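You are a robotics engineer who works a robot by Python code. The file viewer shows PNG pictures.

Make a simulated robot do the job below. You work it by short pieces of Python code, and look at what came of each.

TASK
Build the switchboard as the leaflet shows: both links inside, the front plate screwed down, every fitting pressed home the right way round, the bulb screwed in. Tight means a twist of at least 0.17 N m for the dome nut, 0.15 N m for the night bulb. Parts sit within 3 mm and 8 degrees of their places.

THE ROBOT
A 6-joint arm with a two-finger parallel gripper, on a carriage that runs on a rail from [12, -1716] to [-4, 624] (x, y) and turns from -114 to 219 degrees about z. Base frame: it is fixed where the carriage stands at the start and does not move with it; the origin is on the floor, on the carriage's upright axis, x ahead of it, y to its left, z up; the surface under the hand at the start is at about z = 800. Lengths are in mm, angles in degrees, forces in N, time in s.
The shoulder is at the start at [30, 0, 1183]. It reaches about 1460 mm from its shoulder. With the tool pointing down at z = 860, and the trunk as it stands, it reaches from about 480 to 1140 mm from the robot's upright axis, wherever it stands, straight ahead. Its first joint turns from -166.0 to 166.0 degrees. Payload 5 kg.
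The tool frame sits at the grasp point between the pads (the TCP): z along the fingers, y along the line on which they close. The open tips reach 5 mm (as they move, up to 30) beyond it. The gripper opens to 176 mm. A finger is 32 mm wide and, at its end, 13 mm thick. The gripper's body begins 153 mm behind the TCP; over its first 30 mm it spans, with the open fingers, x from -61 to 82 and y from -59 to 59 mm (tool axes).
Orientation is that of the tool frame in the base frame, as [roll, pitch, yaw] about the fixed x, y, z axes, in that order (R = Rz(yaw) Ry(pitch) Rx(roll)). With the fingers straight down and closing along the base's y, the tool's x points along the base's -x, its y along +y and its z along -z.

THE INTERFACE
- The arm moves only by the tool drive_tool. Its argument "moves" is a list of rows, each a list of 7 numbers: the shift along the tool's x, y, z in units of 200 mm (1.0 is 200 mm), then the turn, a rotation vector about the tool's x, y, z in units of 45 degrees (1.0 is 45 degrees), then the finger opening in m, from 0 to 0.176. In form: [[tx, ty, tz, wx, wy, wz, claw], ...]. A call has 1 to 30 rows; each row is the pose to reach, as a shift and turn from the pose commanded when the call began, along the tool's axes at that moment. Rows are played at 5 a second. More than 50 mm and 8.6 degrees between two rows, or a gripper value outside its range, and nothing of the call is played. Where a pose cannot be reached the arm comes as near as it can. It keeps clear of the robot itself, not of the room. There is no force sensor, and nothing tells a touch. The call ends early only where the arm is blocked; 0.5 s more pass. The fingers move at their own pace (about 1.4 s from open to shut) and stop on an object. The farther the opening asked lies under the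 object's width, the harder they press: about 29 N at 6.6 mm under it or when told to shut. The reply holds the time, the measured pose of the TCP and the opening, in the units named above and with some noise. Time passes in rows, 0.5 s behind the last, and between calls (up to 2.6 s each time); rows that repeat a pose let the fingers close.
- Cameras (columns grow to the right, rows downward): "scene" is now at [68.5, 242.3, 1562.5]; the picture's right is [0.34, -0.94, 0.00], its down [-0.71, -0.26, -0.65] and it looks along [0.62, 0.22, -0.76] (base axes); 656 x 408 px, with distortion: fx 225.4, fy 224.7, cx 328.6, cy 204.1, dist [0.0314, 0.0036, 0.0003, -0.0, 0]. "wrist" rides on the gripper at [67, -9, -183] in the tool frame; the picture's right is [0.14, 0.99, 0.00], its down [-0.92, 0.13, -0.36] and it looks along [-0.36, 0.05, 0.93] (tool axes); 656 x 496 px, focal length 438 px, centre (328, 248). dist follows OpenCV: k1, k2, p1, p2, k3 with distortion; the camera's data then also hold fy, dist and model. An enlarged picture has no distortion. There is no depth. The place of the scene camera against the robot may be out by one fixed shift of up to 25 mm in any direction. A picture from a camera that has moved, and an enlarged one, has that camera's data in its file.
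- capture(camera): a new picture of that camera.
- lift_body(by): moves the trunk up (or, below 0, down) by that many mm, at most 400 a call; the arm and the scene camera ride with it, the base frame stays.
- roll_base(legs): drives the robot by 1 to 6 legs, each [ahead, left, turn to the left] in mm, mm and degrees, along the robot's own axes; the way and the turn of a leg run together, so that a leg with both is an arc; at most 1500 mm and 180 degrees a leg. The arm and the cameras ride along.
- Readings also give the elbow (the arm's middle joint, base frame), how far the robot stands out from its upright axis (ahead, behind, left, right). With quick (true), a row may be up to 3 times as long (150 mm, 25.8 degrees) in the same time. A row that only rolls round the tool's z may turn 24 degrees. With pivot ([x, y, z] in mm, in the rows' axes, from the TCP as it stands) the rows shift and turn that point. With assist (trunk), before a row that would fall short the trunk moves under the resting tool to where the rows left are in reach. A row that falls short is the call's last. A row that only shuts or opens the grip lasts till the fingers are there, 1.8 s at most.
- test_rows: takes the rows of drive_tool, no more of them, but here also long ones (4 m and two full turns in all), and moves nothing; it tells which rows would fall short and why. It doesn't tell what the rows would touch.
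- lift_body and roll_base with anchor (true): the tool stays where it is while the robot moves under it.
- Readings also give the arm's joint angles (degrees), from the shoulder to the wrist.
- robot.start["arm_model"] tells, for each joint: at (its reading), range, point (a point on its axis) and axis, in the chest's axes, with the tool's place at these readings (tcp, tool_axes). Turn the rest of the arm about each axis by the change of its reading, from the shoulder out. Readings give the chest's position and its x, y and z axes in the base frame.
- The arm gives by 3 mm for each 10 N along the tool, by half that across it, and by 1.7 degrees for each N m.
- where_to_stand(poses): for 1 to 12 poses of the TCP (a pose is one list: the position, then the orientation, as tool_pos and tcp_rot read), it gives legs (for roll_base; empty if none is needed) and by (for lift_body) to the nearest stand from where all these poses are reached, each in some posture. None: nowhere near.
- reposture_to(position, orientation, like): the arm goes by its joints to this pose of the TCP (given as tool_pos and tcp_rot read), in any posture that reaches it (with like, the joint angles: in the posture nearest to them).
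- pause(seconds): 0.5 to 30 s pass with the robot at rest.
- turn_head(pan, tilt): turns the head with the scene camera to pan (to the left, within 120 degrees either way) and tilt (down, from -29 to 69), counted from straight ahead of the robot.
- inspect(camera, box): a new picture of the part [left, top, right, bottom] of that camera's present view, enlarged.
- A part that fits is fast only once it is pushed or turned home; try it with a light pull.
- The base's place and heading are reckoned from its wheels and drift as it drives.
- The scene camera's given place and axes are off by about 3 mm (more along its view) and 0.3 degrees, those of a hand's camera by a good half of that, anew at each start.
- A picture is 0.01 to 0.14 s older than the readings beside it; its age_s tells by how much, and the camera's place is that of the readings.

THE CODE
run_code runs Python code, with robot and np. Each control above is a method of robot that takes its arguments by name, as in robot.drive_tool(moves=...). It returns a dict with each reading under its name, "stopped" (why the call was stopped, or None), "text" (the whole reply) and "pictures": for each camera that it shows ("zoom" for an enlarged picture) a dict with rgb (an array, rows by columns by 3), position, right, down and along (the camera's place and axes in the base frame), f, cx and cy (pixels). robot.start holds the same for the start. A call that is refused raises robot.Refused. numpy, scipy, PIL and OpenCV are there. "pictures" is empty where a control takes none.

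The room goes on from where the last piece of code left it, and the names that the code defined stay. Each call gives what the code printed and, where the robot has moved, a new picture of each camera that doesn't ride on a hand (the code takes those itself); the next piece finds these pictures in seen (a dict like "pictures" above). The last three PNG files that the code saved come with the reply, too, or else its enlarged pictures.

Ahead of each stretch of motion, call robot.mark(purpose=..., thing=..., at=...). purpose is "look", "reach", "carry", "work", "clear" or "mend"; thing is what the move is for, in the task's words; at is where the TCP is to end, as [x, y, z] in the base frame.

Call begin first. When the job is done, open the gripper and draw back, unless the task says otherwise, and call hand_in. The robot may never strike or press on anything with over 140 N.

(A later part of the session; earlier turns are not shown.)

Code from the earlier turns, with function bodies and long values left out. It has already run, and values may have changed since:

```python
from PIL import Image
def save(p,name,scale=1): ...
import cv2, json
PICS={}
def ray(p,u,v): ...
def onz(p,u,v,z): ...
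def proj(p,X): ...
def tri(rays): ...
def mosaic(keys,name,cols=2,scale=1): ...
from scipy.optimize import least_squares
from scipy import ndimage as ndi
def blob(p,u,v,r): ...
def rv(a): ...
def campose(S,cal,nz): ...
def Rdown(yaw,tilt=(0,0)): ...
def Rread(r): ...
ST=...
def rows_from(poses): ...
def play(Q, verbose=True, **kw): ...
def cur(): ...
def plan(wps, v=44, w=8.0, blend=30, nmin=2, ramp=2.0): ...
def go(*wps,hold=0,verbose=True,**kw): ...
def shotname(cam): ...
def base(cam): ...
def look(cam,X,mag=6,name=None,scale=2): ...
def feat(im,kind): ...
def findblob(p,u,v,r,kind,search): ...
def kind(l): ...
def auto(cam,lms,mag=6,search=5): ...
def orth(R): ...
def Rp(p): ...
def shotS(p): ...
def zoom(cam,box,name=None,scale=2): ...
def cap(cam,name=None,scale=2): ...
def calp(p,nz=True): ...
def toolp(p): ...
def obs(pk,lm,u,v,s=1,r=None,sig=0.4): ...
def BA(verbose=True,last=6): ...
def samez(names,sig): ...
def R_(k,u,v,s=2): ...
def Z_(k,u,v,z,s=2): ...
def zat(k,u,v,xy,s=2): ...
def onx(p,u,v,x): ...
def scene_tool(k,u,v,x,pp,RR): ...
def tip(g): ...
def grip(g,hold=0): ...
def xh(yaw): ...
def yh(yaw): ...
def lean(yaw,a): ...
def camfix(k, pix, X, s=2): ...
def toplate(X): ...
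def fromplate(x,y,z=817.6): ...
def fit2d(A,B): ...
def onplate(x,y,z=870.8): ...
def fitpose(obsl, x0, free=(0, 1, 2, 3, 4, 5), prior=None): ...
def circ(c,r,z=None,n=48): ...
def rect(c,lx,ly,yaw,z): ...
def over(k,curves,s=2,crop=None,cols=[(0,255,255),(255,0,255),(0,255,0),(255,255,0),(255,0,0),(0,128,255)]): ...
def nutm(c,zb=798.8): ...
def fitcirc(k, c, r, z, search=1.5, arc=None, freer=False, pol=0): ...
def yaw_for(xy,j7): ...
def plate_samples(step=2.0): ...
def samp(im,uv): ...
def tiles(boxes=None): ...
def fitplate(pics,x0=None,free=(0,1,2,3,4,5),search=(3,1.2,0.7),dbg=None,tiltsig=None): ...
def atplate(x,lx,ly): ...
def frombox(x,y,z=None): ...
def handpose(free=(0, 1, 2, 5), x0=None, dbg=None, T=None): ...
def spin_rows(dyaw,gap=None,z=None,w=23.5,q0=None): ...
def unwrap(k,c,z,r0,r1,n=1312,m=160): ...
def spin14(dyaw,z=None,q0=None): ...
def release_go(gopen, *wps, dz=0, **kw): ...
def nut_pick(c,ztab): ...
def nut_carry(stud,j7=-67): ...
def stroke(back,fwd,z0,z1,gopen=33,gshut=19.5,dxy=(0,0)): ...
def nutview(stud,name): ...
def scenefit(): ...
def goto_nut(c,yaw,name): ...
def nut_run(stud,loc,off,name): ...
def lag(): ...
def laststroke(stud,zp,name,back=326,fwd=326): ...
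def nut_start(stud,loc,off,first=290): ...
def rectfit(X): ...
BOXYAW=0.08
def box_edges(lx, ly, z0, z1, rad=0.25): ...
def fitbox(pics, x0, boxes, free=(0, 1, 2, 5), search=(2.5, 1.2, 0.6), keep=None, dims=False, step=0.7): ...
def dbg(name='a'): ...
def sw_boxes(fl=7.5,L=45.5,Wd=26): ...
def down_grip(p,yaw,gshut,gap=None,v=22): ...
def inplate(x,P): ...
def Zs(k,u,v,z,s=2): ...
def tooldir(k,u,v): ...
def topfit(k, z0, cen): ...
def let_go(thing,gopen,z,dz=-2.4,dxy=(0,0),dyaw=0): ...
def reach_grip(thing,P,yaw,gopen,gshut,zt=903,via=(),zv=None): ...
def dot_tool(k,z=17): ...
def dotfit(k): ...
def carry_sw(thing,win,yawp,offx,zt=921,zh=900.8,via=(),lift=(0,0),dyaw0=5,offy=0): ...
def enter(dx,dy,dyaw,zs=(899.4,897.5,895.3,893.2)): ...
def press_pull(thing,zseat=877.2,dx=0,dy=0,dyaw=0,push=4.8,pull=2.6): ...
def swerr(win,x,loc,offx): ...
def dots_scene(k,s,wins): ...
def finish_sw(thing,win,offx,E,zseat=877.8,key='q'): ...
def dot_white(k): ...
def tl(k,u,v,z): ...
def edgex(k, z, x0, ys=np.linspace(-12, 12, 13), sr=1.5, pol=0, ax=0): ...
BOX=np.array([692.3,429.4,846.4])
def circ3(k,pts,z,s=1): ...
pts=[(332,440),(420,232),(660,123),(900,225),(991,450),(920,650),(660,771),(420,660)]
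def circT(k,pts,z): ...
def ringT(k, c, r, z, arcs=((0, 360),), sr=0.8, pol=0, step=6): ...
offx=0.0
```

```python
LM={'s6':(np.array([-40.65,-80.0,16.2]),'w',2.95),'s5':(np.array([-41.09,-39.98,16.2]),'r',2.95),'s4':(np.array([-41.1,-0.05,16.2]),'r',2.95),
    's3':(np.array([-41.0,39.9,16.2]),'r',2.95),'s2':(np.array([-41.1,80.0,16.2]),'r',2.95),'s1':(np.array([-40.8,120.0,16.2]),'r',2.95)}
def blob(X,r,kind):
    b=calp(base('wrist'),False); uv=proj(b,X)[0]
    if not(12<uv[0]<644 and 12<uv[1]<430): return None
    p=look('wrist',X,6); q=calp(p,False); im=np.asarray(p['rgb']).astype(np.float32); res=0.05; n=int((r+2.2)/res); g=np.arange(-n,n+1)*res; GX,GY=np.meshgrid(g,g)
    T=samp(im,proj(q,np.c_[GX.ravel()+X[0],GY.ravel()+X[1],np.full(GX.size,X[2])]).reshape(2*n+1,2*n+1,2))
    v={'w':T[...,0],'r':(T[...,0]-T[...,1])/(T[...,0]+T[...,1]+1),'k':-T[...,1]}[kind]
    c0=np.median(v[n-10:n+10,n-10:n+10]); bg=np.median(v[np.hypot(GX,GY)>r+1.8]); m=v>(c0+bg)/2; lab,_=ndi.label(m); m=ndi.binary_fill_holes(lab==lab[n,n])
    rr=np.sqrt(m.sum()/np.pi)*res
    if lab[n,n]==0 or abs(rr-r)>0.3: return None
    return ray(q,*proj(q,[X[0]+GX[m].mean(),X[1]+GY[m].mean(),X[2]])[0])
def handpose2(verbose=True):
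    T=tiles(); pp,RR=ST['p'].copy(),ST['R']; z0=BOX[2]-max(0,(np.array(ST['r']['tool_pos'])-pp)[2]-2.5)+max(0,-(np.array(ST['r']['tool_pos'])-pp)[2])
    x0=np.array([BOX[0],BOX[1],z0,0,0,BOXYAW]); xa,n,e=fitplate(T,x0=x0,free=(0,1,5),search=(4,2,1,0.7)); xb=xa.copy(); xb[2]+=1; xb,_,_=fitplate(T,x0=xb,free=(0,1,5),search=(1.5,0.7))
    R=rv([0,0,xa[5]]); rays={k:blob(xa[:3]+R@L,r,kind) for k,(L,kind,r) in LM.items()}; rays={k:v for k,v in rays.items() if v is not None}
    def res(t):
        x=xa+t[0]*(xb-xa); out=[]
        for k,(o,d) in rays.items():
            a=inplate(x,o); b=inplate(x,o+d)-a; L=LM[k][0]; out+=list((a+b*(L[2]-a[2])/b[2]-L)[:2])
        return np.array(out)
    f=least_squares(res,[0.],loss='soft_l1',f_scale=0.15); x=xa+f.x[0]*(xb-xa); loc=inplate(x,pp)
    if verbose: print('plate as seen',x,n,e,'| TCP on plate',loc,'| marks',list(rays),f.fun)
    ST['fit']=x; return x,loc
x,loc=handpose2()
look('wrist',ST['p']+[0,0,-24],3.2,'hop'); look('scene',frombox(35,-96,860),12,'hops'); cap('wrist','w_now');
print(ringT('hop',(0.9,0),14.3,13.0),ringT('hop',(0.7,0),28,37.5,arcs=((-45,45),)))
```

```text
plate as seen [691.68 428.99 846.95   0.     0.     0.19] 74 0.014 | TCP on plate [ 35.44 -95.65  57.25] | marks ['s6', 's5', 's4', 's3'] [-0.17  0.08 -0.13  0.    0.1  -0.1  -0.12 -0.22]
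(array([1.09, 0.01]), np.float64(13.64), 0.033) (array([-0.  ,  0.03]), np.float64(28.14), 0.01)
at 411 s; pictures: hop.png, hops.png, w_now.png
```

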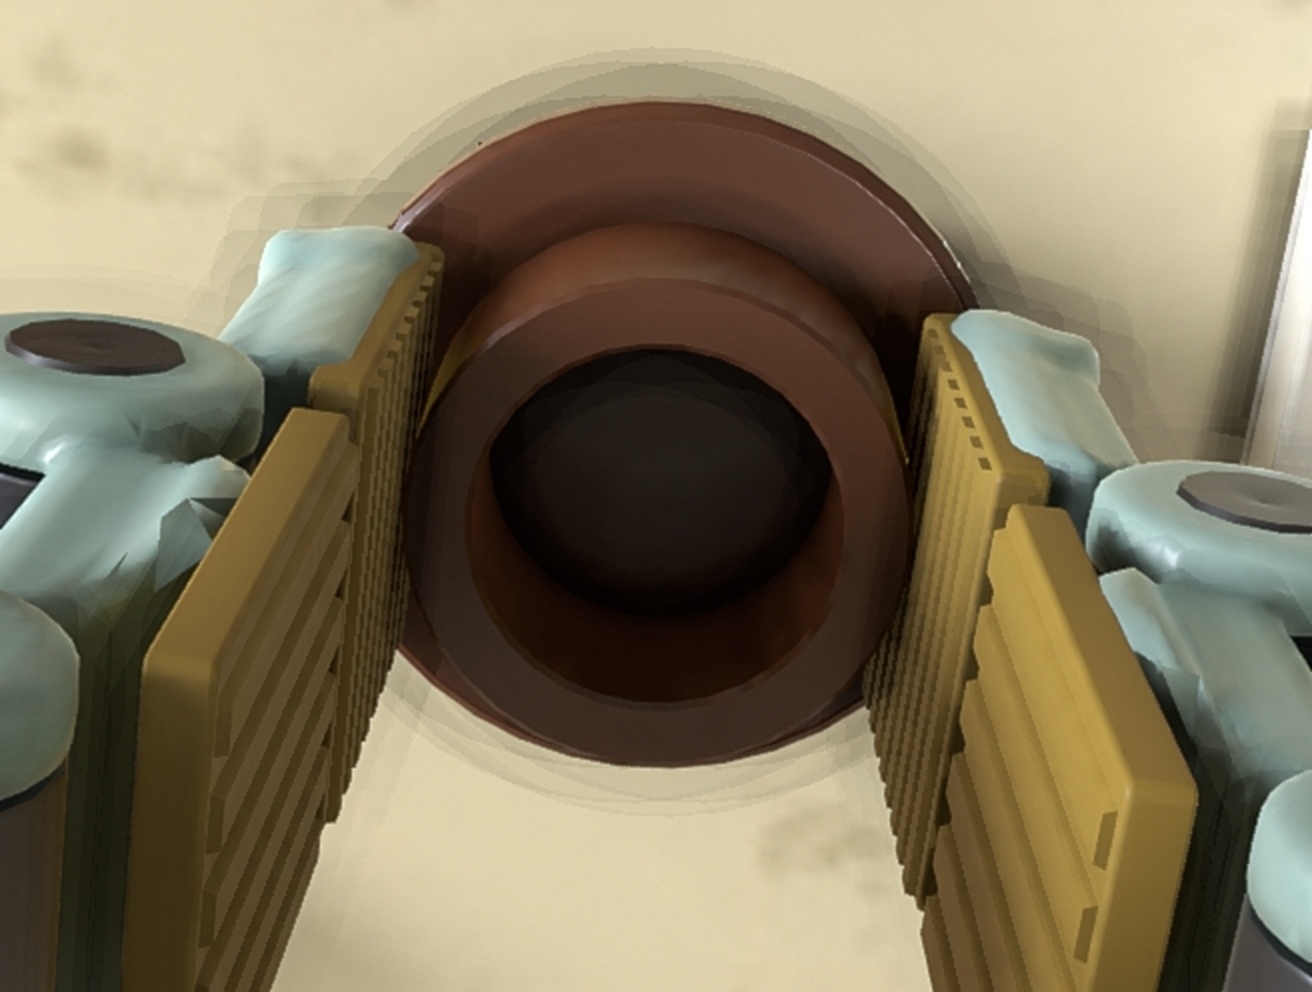

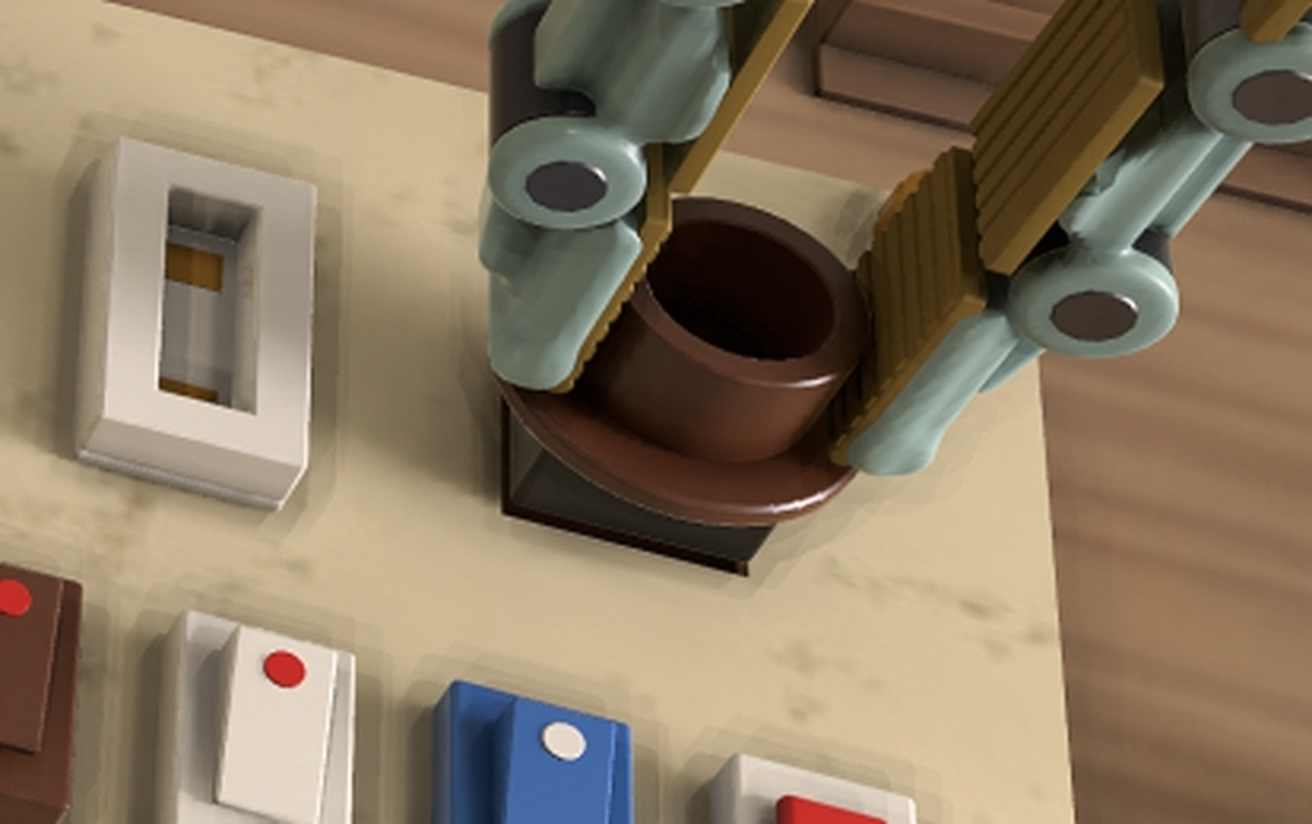

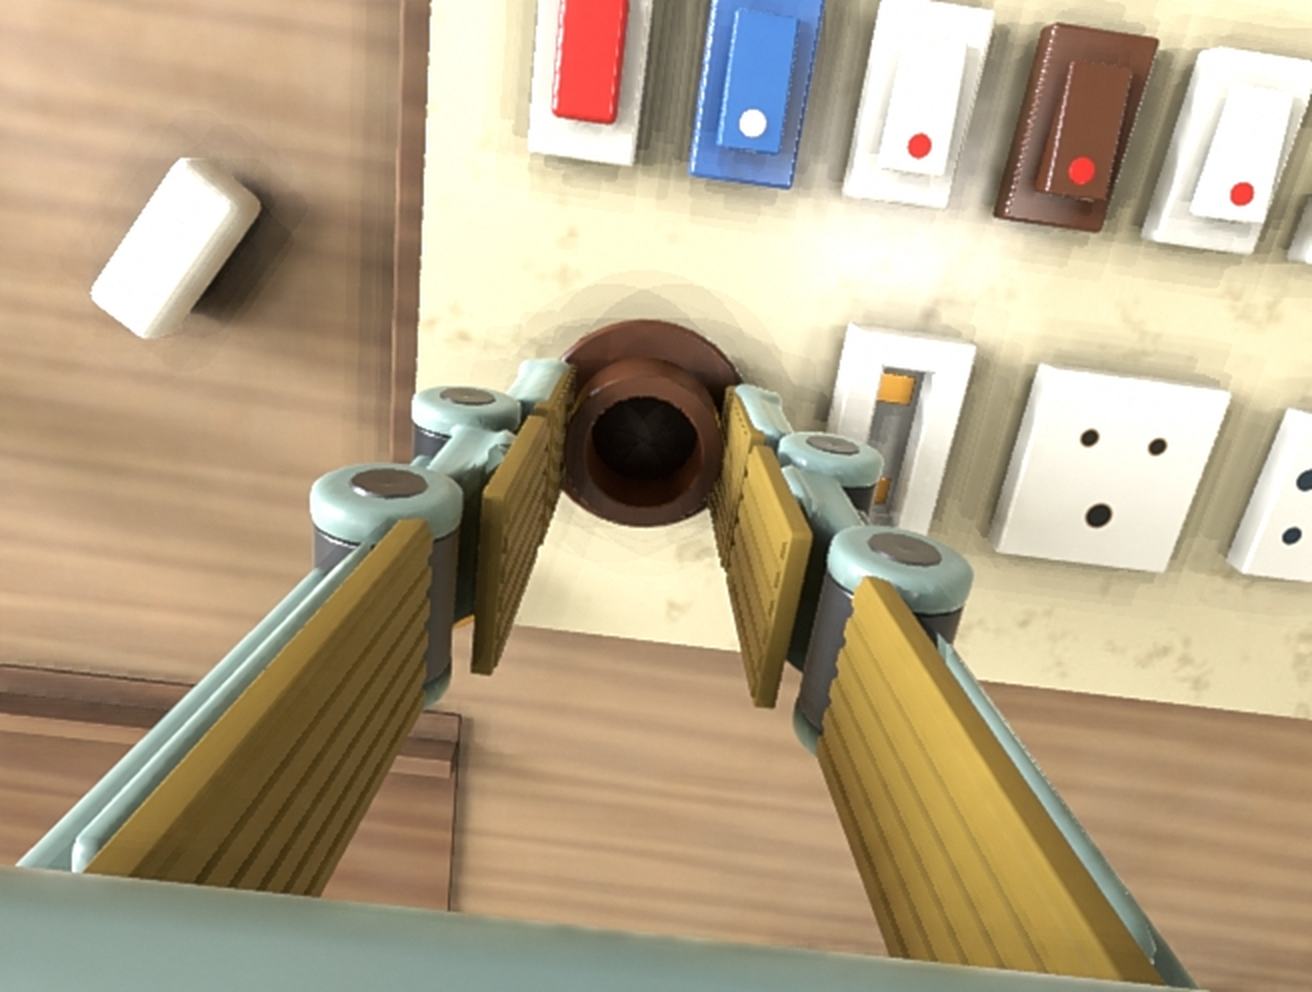

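```python
look('wrist',[712,188,815],4,'Wf2')
W=[Zs('hops',*uv,846.8) for uv in ((502,514),(747.5,576.5))]; print(W,np.degrees(np.arctan2(*(W[0]-W[1])[[1,0]])),np.linalg.norm(W[0]-W[1]))
for h in (2.0,2.5,3.0):
    F=[Zs('hops',*uv,846.8+h) for uv in ((511,502),(751,563))]; print(h,(F[0]+F[1]-W[0]-W[1])/2,np.degrees(np.arctan2(*(F[0]-F[1])[[1,0]])),np.linalg.norm(F[0]-F[1]))
im=np.asarray(PICS['hops']['rgb']).astype(np.float32)[215:305,235:400]; im=(255*(im/255)**0.55).astype(np.uint8); Image.fromarray(cv2.resize(im,None,fx=8,fy=8,interpolation=cv2.INTER_CUBIC)).save('a.png')
```

```text
[array([709.1 , 351.32, 846.8 ]), array([709.35, 314.72, 846.8 ])] 90.38877135453949 36.59277608227522
2.0 [ 1.16 -0.14  2.  ] 90.37870942987105 35.730747160060766
2.5 [0.7  0.06 2.5 ] 90.37870942987102 35.705489699343715
3.0 [0.24 0.26 3.  ] 90.37870942987098 35.68023223862678
at 411 s; pictures: Wf2.png, a.png
```

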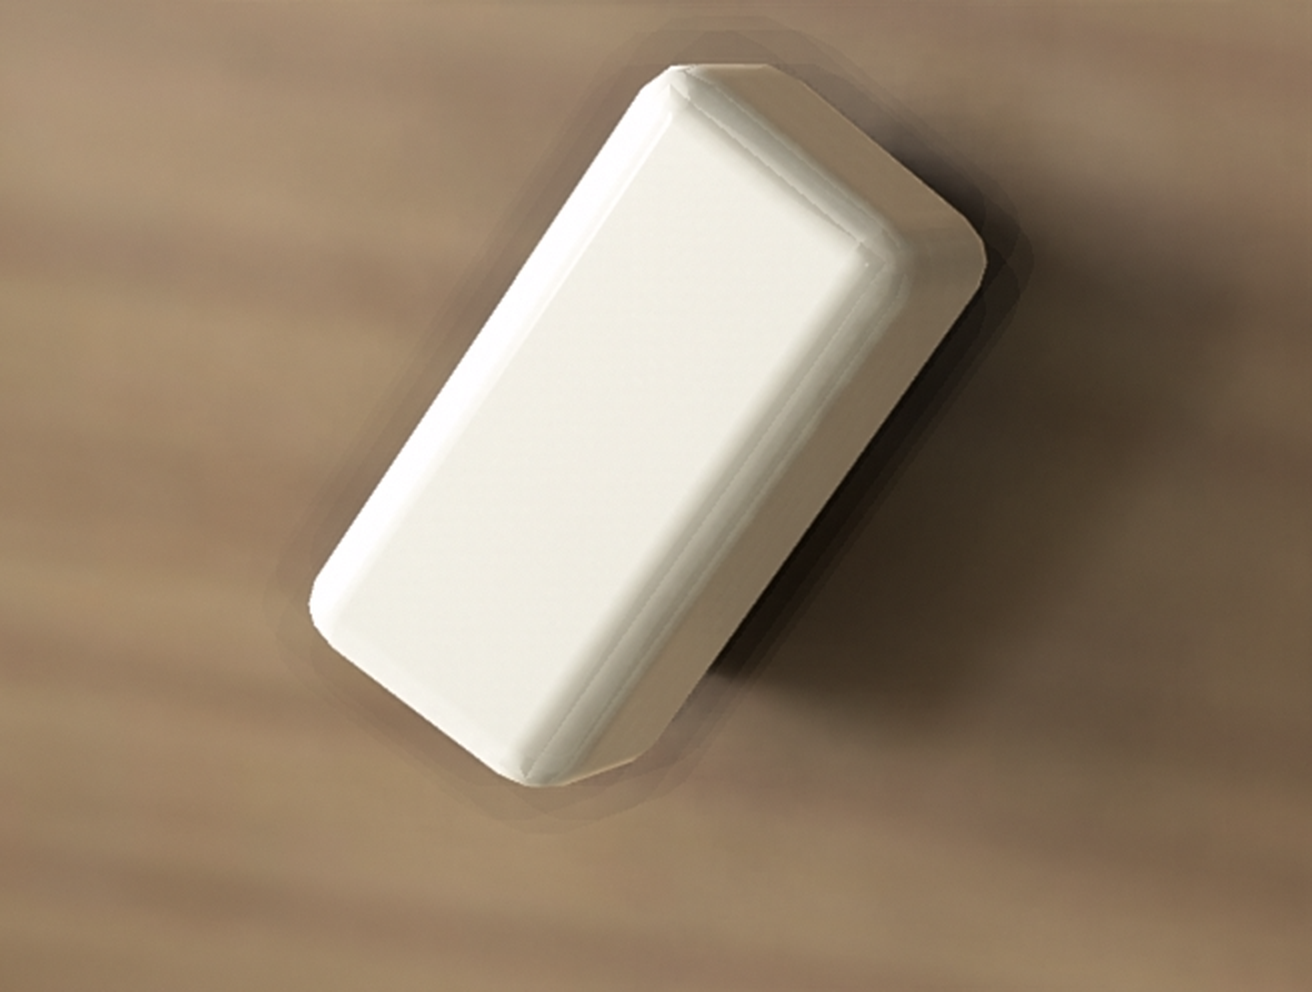

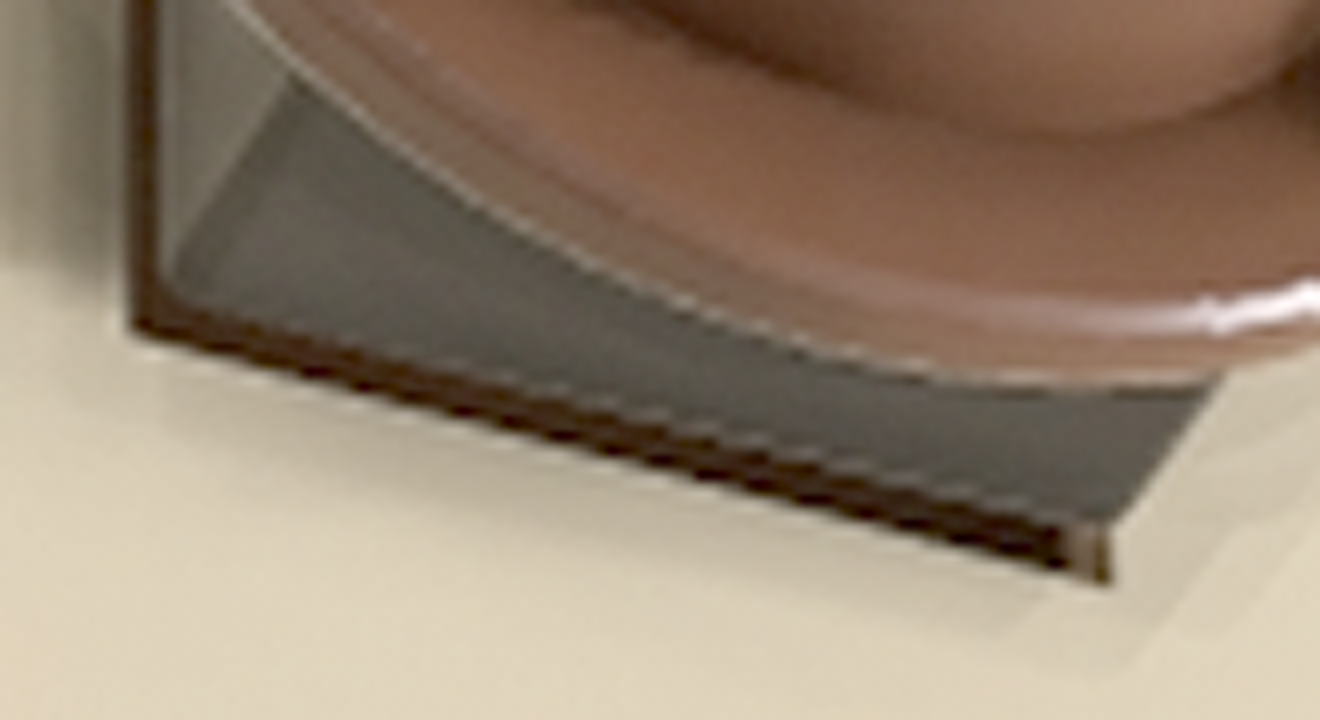

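```python
handpose_old=handpose
handpose=lambda *a,**k: handpose2()
x,loc=enter(0.05,-0.25,0.05,zs=(903.2,901.6,899.6,897.4))
if loc[2]<52.3:
    E=swerr('w4',x,loc,0.55); press_pull('lamp holder',zseat=885.3,dx=E[0]*0.5,dy=E[1]*0.5,push=5.6)
look('wrist',ST['p']+[0,0,-24],3.2,'hor'); look('scene',frombox(35,-96,860),12,'hors')
print(ringT('hor',(1.0,0),13.7,13.0),ringT('hor',(0.0,0),28.1,37.5,arcs=((-45,45),)))
```

```text
t 411.9 cmd [727.48 333.2  897.4  180.15  33.  ] err [-0.88 -1.2   0.9 ] rot [ 0.   -0.2  -0.15] gap 37.9 j7 -5.1 
plate as seen [691.71 429.16 846.15   0.     0.     0.28] 73 0.013 | TCP on plate [ 35.3  -96.14  51.25] | marks ['s6', 's5', 's4', 's3'] [ 0.03  0.09  0.04  0.09  0.22  0.04 -0.01  0.02]
correction [0.25 0.14] yaw 0.13457834943329772
t 413.4 cmd [727.61 333.27 879.7  180.15  33.  ] err [ 1.09 -0.17  4.5 ] rot [-0.   -0.   -0.15] gap 37.9 j7 -5.1 
plate as seen [691.52 429.11 842.24   0.     0.     0.27] 73 0.012 | TCP on plate [ 35.65 -96.    37.46] | marks ['s6', 's5', 's4'] [-0.1   0.05 -0.08  0.01  0.11 -0.1 ]
t 414.0 cmd [727.61 333.27 887.9  180.15  33.  ] err [ 1.19 -0.17 -3.6 ] rot [-0.   -0.   -0.15] gap 37.9 j7 -5.1 
plate as seen [691.51 429.1  850.43   0.     0.     0.28] 75 0.017 | TCP on plate [ 35.62 -96.01  37.47] | marks ['s6', 's5', 's4'] [-0.12  0.07 -0.07  0.02  0.15 -0.12]
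rise on pull 0.01 push mm 4.16 pull mm 4.03
(array([1.04, 0.  ]), np.float64(13.65), 0.03) (array([ 0.97, -0.12]), np.float64(27.6), 0.039)
at 414 s; pictures: scene, hor.png, hors.png
```

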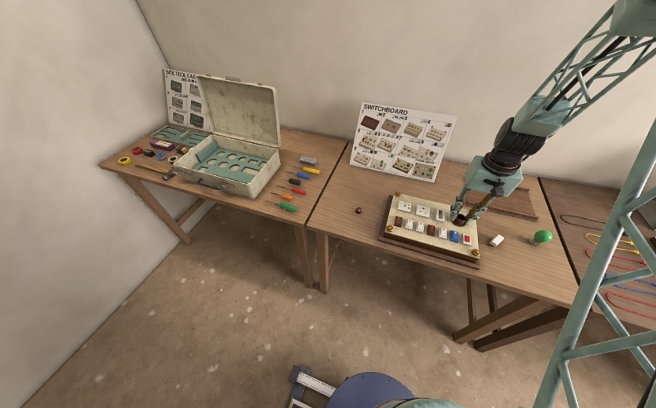

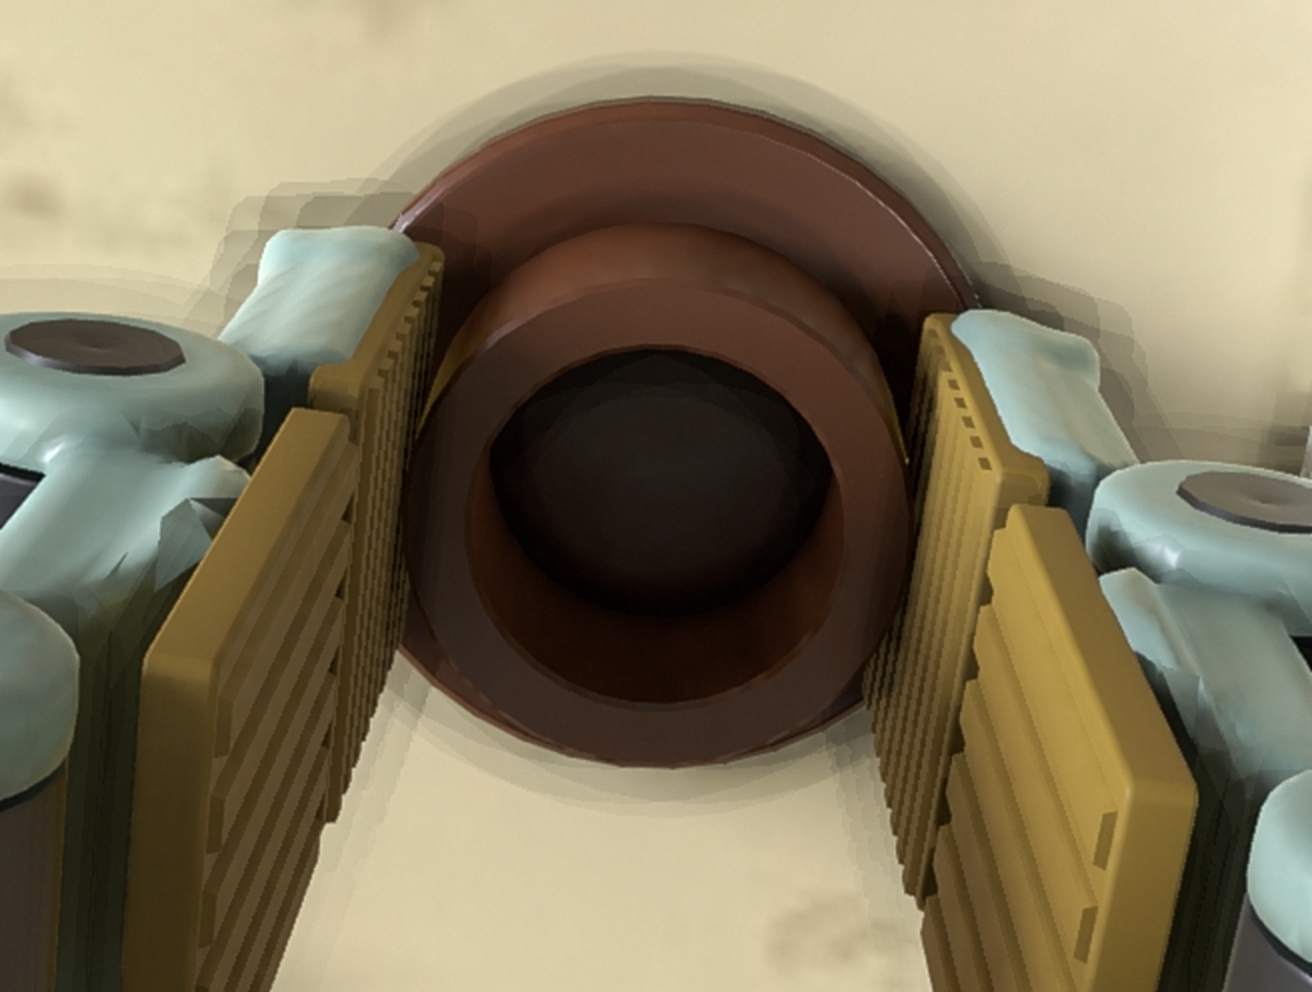

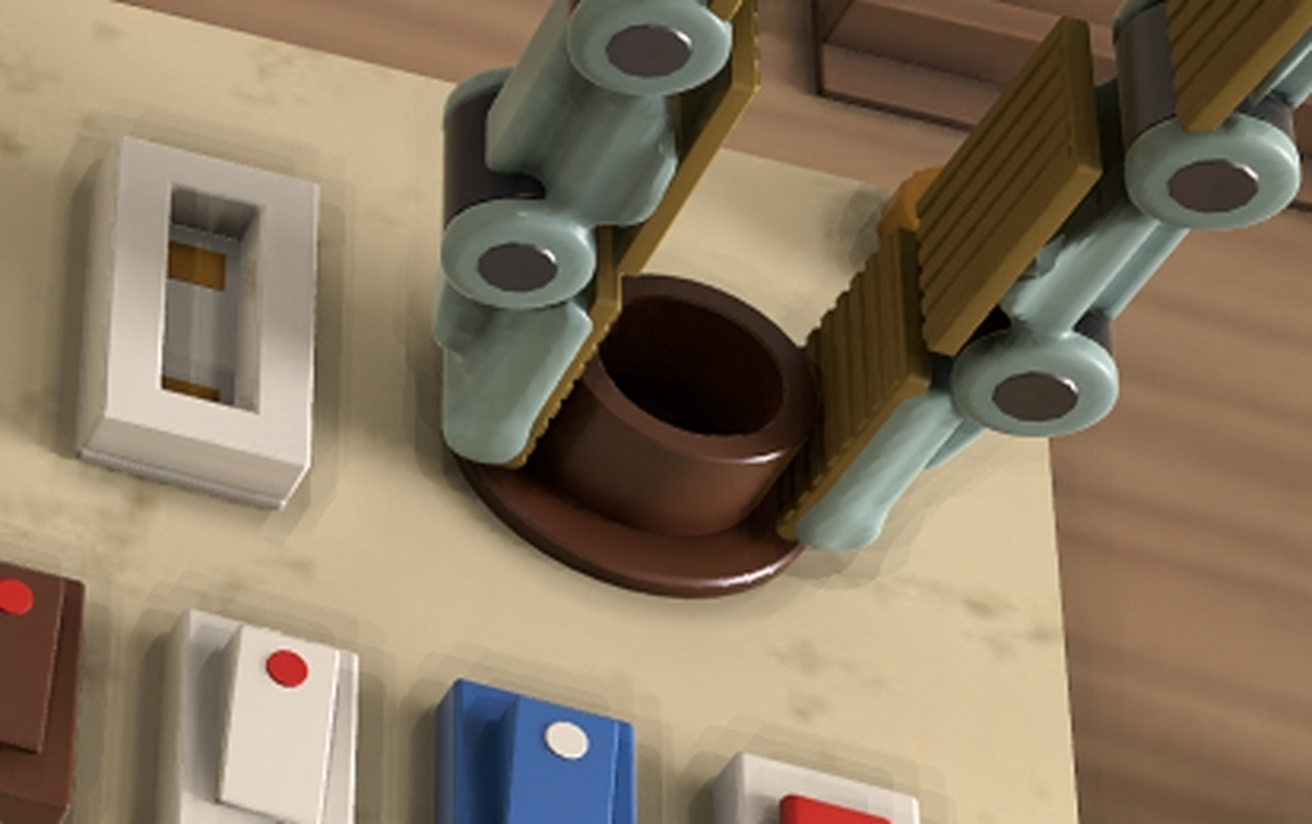

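```python
mosaic(['W24f','W35f','W62f','Wfuse'],'a')
c1=np.array([Z_('Wf2',*uv,823) for uv in ((675,62),(905,250),(535,792),(303,610))]); print(c1,c1.mean(0),[np.linalg.norm(c1[i]-c1[(i+1)%4]).round(1) for i in range(4)],np.degrees(np.arctan2(*(c1[2]+c1[3]-c1[0]-c1[1])[[1,0]])))
hd=np.degrees(np.arctan2(*(c1[2]+c1[3]-c1[0]-c1[1])[[1,0]]))
for hgt in (12,14,16):
    r=fitbox(['Wf1','Wf2','Shold'],[*c1.mean(0)[:2],823,0,0,hd],[(52,22,-hgt,0)],free=(0,1,2,5),dims=True,keep=lambda P,bi: abs(P[0])<22 or abs(P[1])<7,search=(3,1.5,0.8)); print(hgt,r)
dbg('b')
```

```text
[[679.98 195.44 823.  ]
 [690.49 211.06 823.  ]
 [733.83 182.05 823.  ]
 [722.39 165.92 823.  ]] [706.67 188.62 823.  ] [np.float64(18.8), np.float64(52.2), np.float64(19.8), np.float64(51.7)] -34.32131390775806
12 (array([707.08, 188.8 , 822.92,   0.  ,   0.  , -34.44,   2.98,   0.57]), 442, 0.029)
14 (array([706.97, 188.98, 823.64,   0.  ,   0.  , -34.47,   1.77,  -0.28]), 473, 0.043)
16 (array([706.89, 189.04, 824.54,   0.  ,   0.  , -34.46,   0.67,  -1.06]), 381, 0.069)
at 414 s; pictures: a.png, b.png
```

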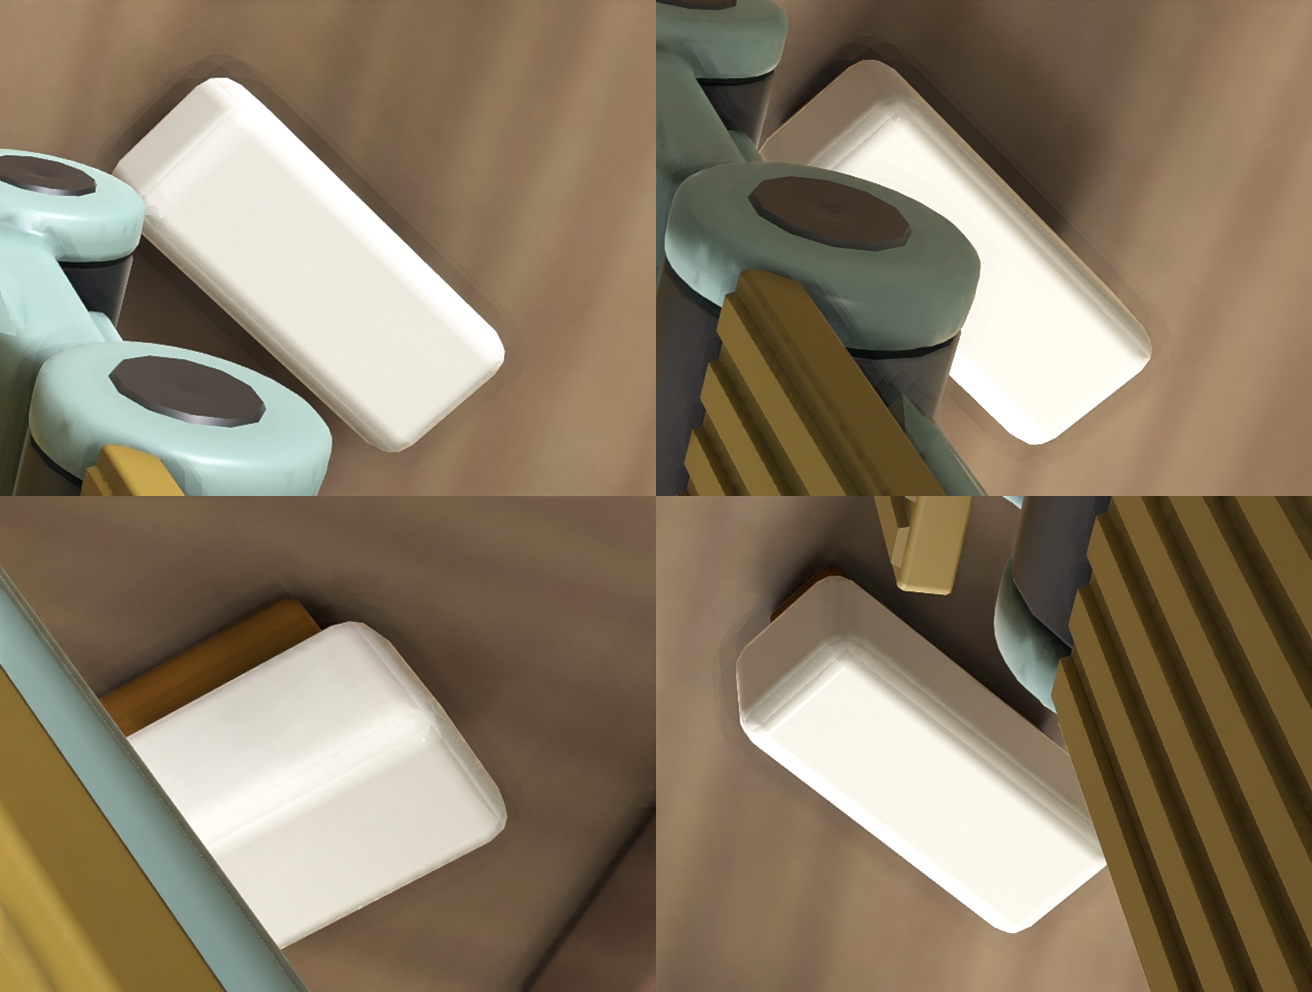

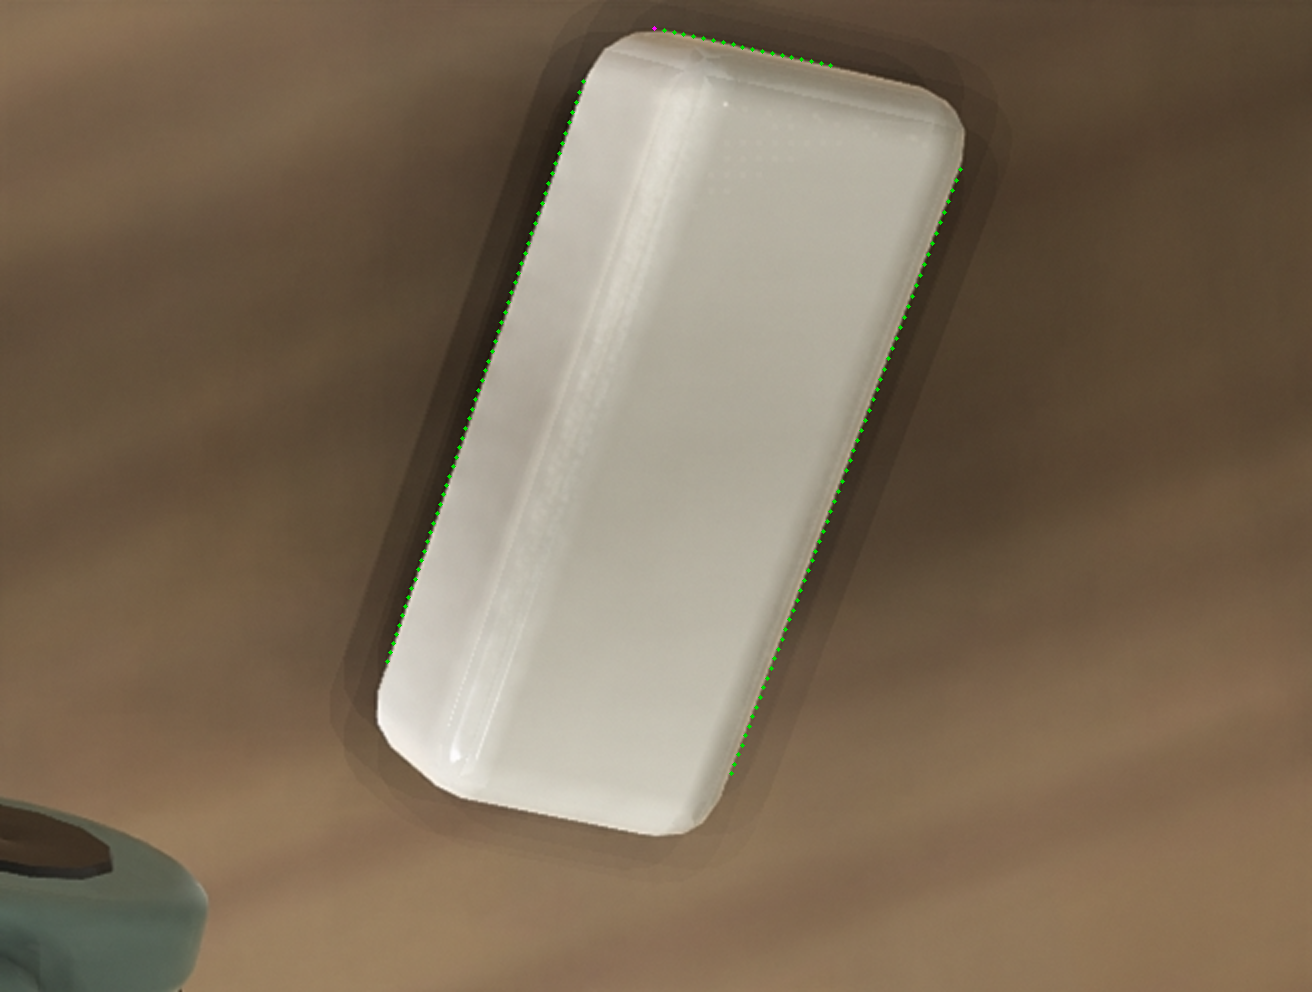

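```python
let_go('lamp holder',48,911,dz=-3.6)
reach_grip('fuse carrier',[707.0,188.9,842.4],145.6,35,17.0,zt=908)
look('wrist',ST['p']+[0,0,-26],3.1,'fcg'); look('scene',[707,189,815],12,'fcgs');
```

```text
t 415.8 cmd [727.61 333.27 911.   180.15  48.  ] err [-0.81  0.03  1.5 ] rot [-0.   -0.   -0.15] gap 48.6 j7 -5.1 
t 418.8 cmd [707.  188.9 842.4 145.6  17. ] err [-0.4  0.1  0.9] rot [0.06 0.08 0.1 ] gap 22.1 j7 17.3
at 419 s; pictures: scene, fcg.png, fcgs.png
```

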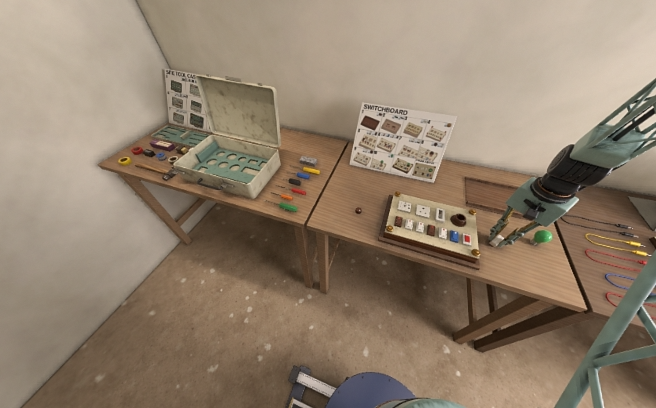

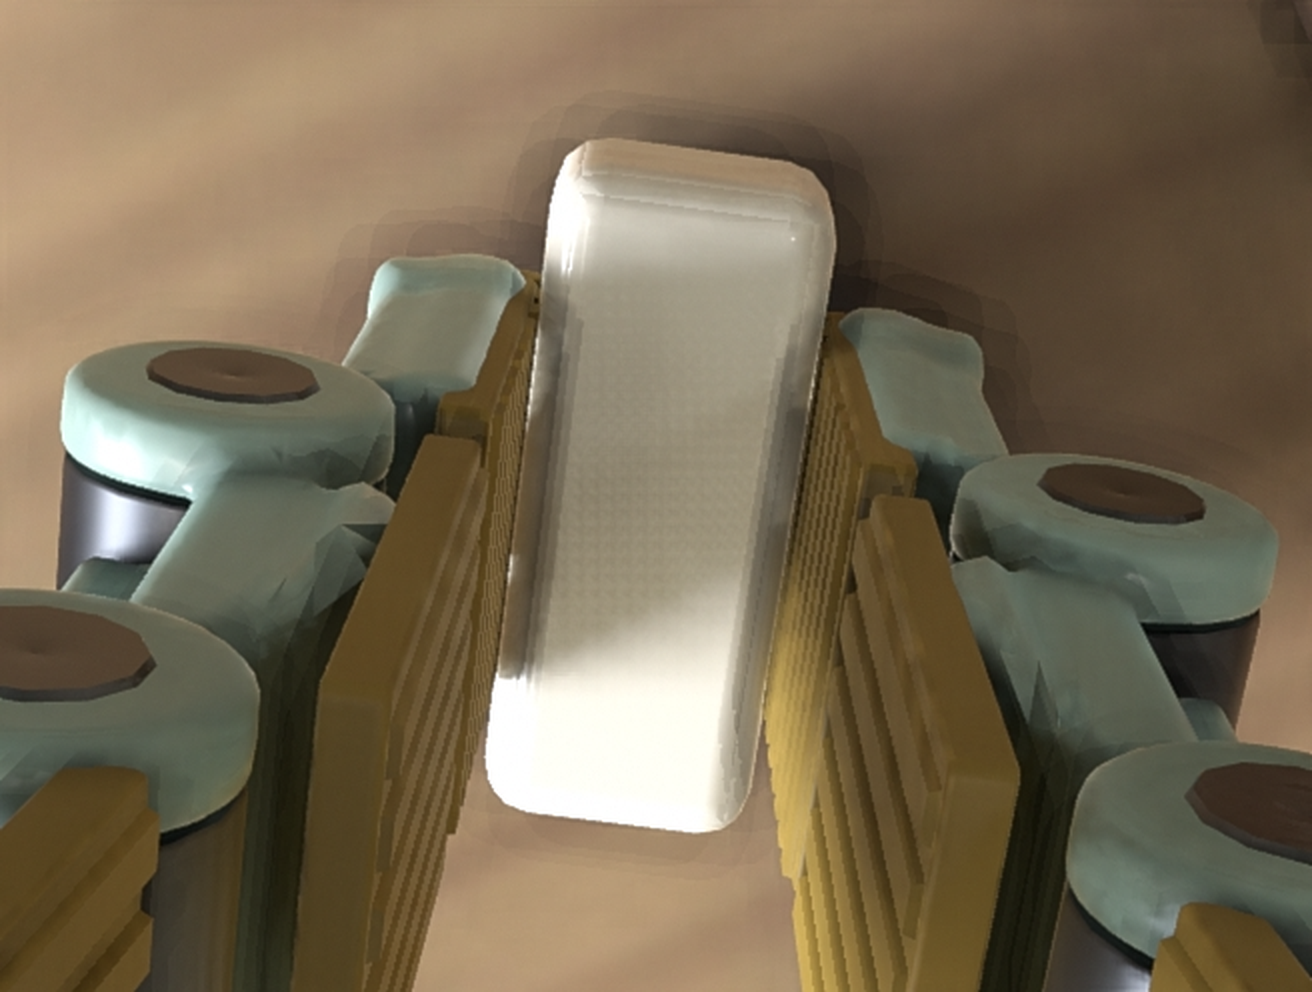

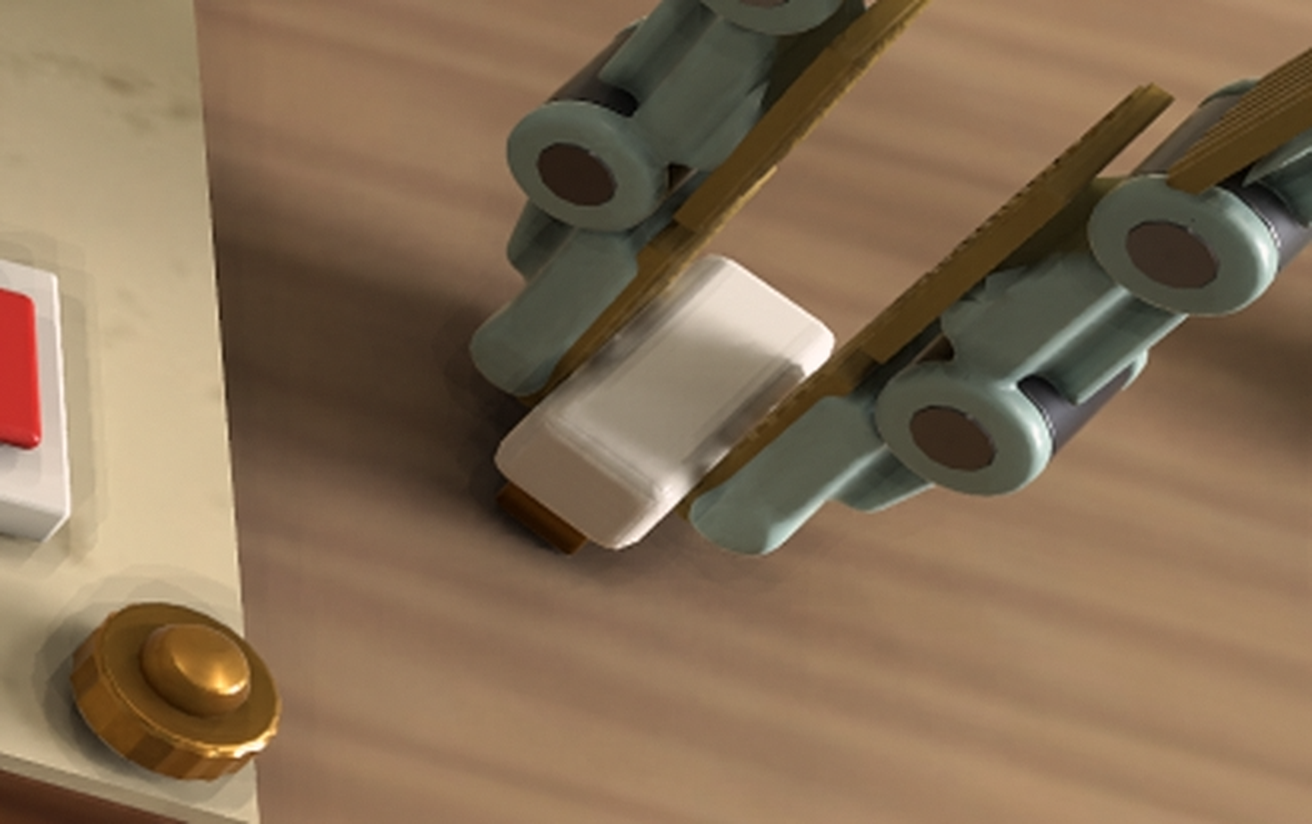

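```python
Y3=np.linspace(-6,6,9)
a=edgex('fcg',31.6,27,Y3,pol=-1,sr=2); b=edgex('fcg',19.8,-27,Y3,pol=1,sr=2); print(a,b)
for xs in (np.linspace(17,23,5),np.linspace(-23,-19,5)):
    print(edgex('fcg',21,-11,xs,pol=1,ax=1),edgex('fcg',21,11,xs,pol=-1,ax=1))
offx=(a[0]+0.05+b[0]-0.28)/2; print(offx)
WIN2={'slot':(34.9,-28.35)}
BOX=np.array([691.8,429.2,846.4])
T=frombox(34.9,-28.35,846.4+12+44.2+3.3)-offx*xh(180.2); c=cur()
robot.mark(purpose='carry',thing='fuse carrier',at=[float(T[0]),float(T[1]),892.5])
go([c[0],c[1]+4,925,152],[T[0],T[1],925,177],[*T,180.2],blend=18)
x,loc=handpose2()
look('wrist',ST['p']+[0,0,-36],2.9,'fcp'); look('scene',frombox(35,-28,868),12,'fcps');
```

```text
(26.92, 0.23) (-26.52, 0.0)
(-11.02, -0.31) (10.94, -0.0)
(-11.02, -1.6) (10.98, 0.69)
0.08500000000000141
t 421.1 cmd [726.82 400.9  905.9  180.2   17.  ] err [1.28 2.9  2.5 ] rot [ 0.  -0.1 -0.1] gap 22.1 j7 0.4 
plate as seen [691.37 428.03 845.37   0.     0.     0.13] 74 0.017 | TCP on plate [ 35.39 -27.21  60.53] | marks ['s6', 's5', 's4', 's3', 's2', 's1'] [-0.06 -0.11 -0.06 -0.1   0.13  0.01 -0.12  0.02 -0.08  0.   -0.11 -0.14]
at 421 s; pictures: scene, fcp.png, fcps.png
```

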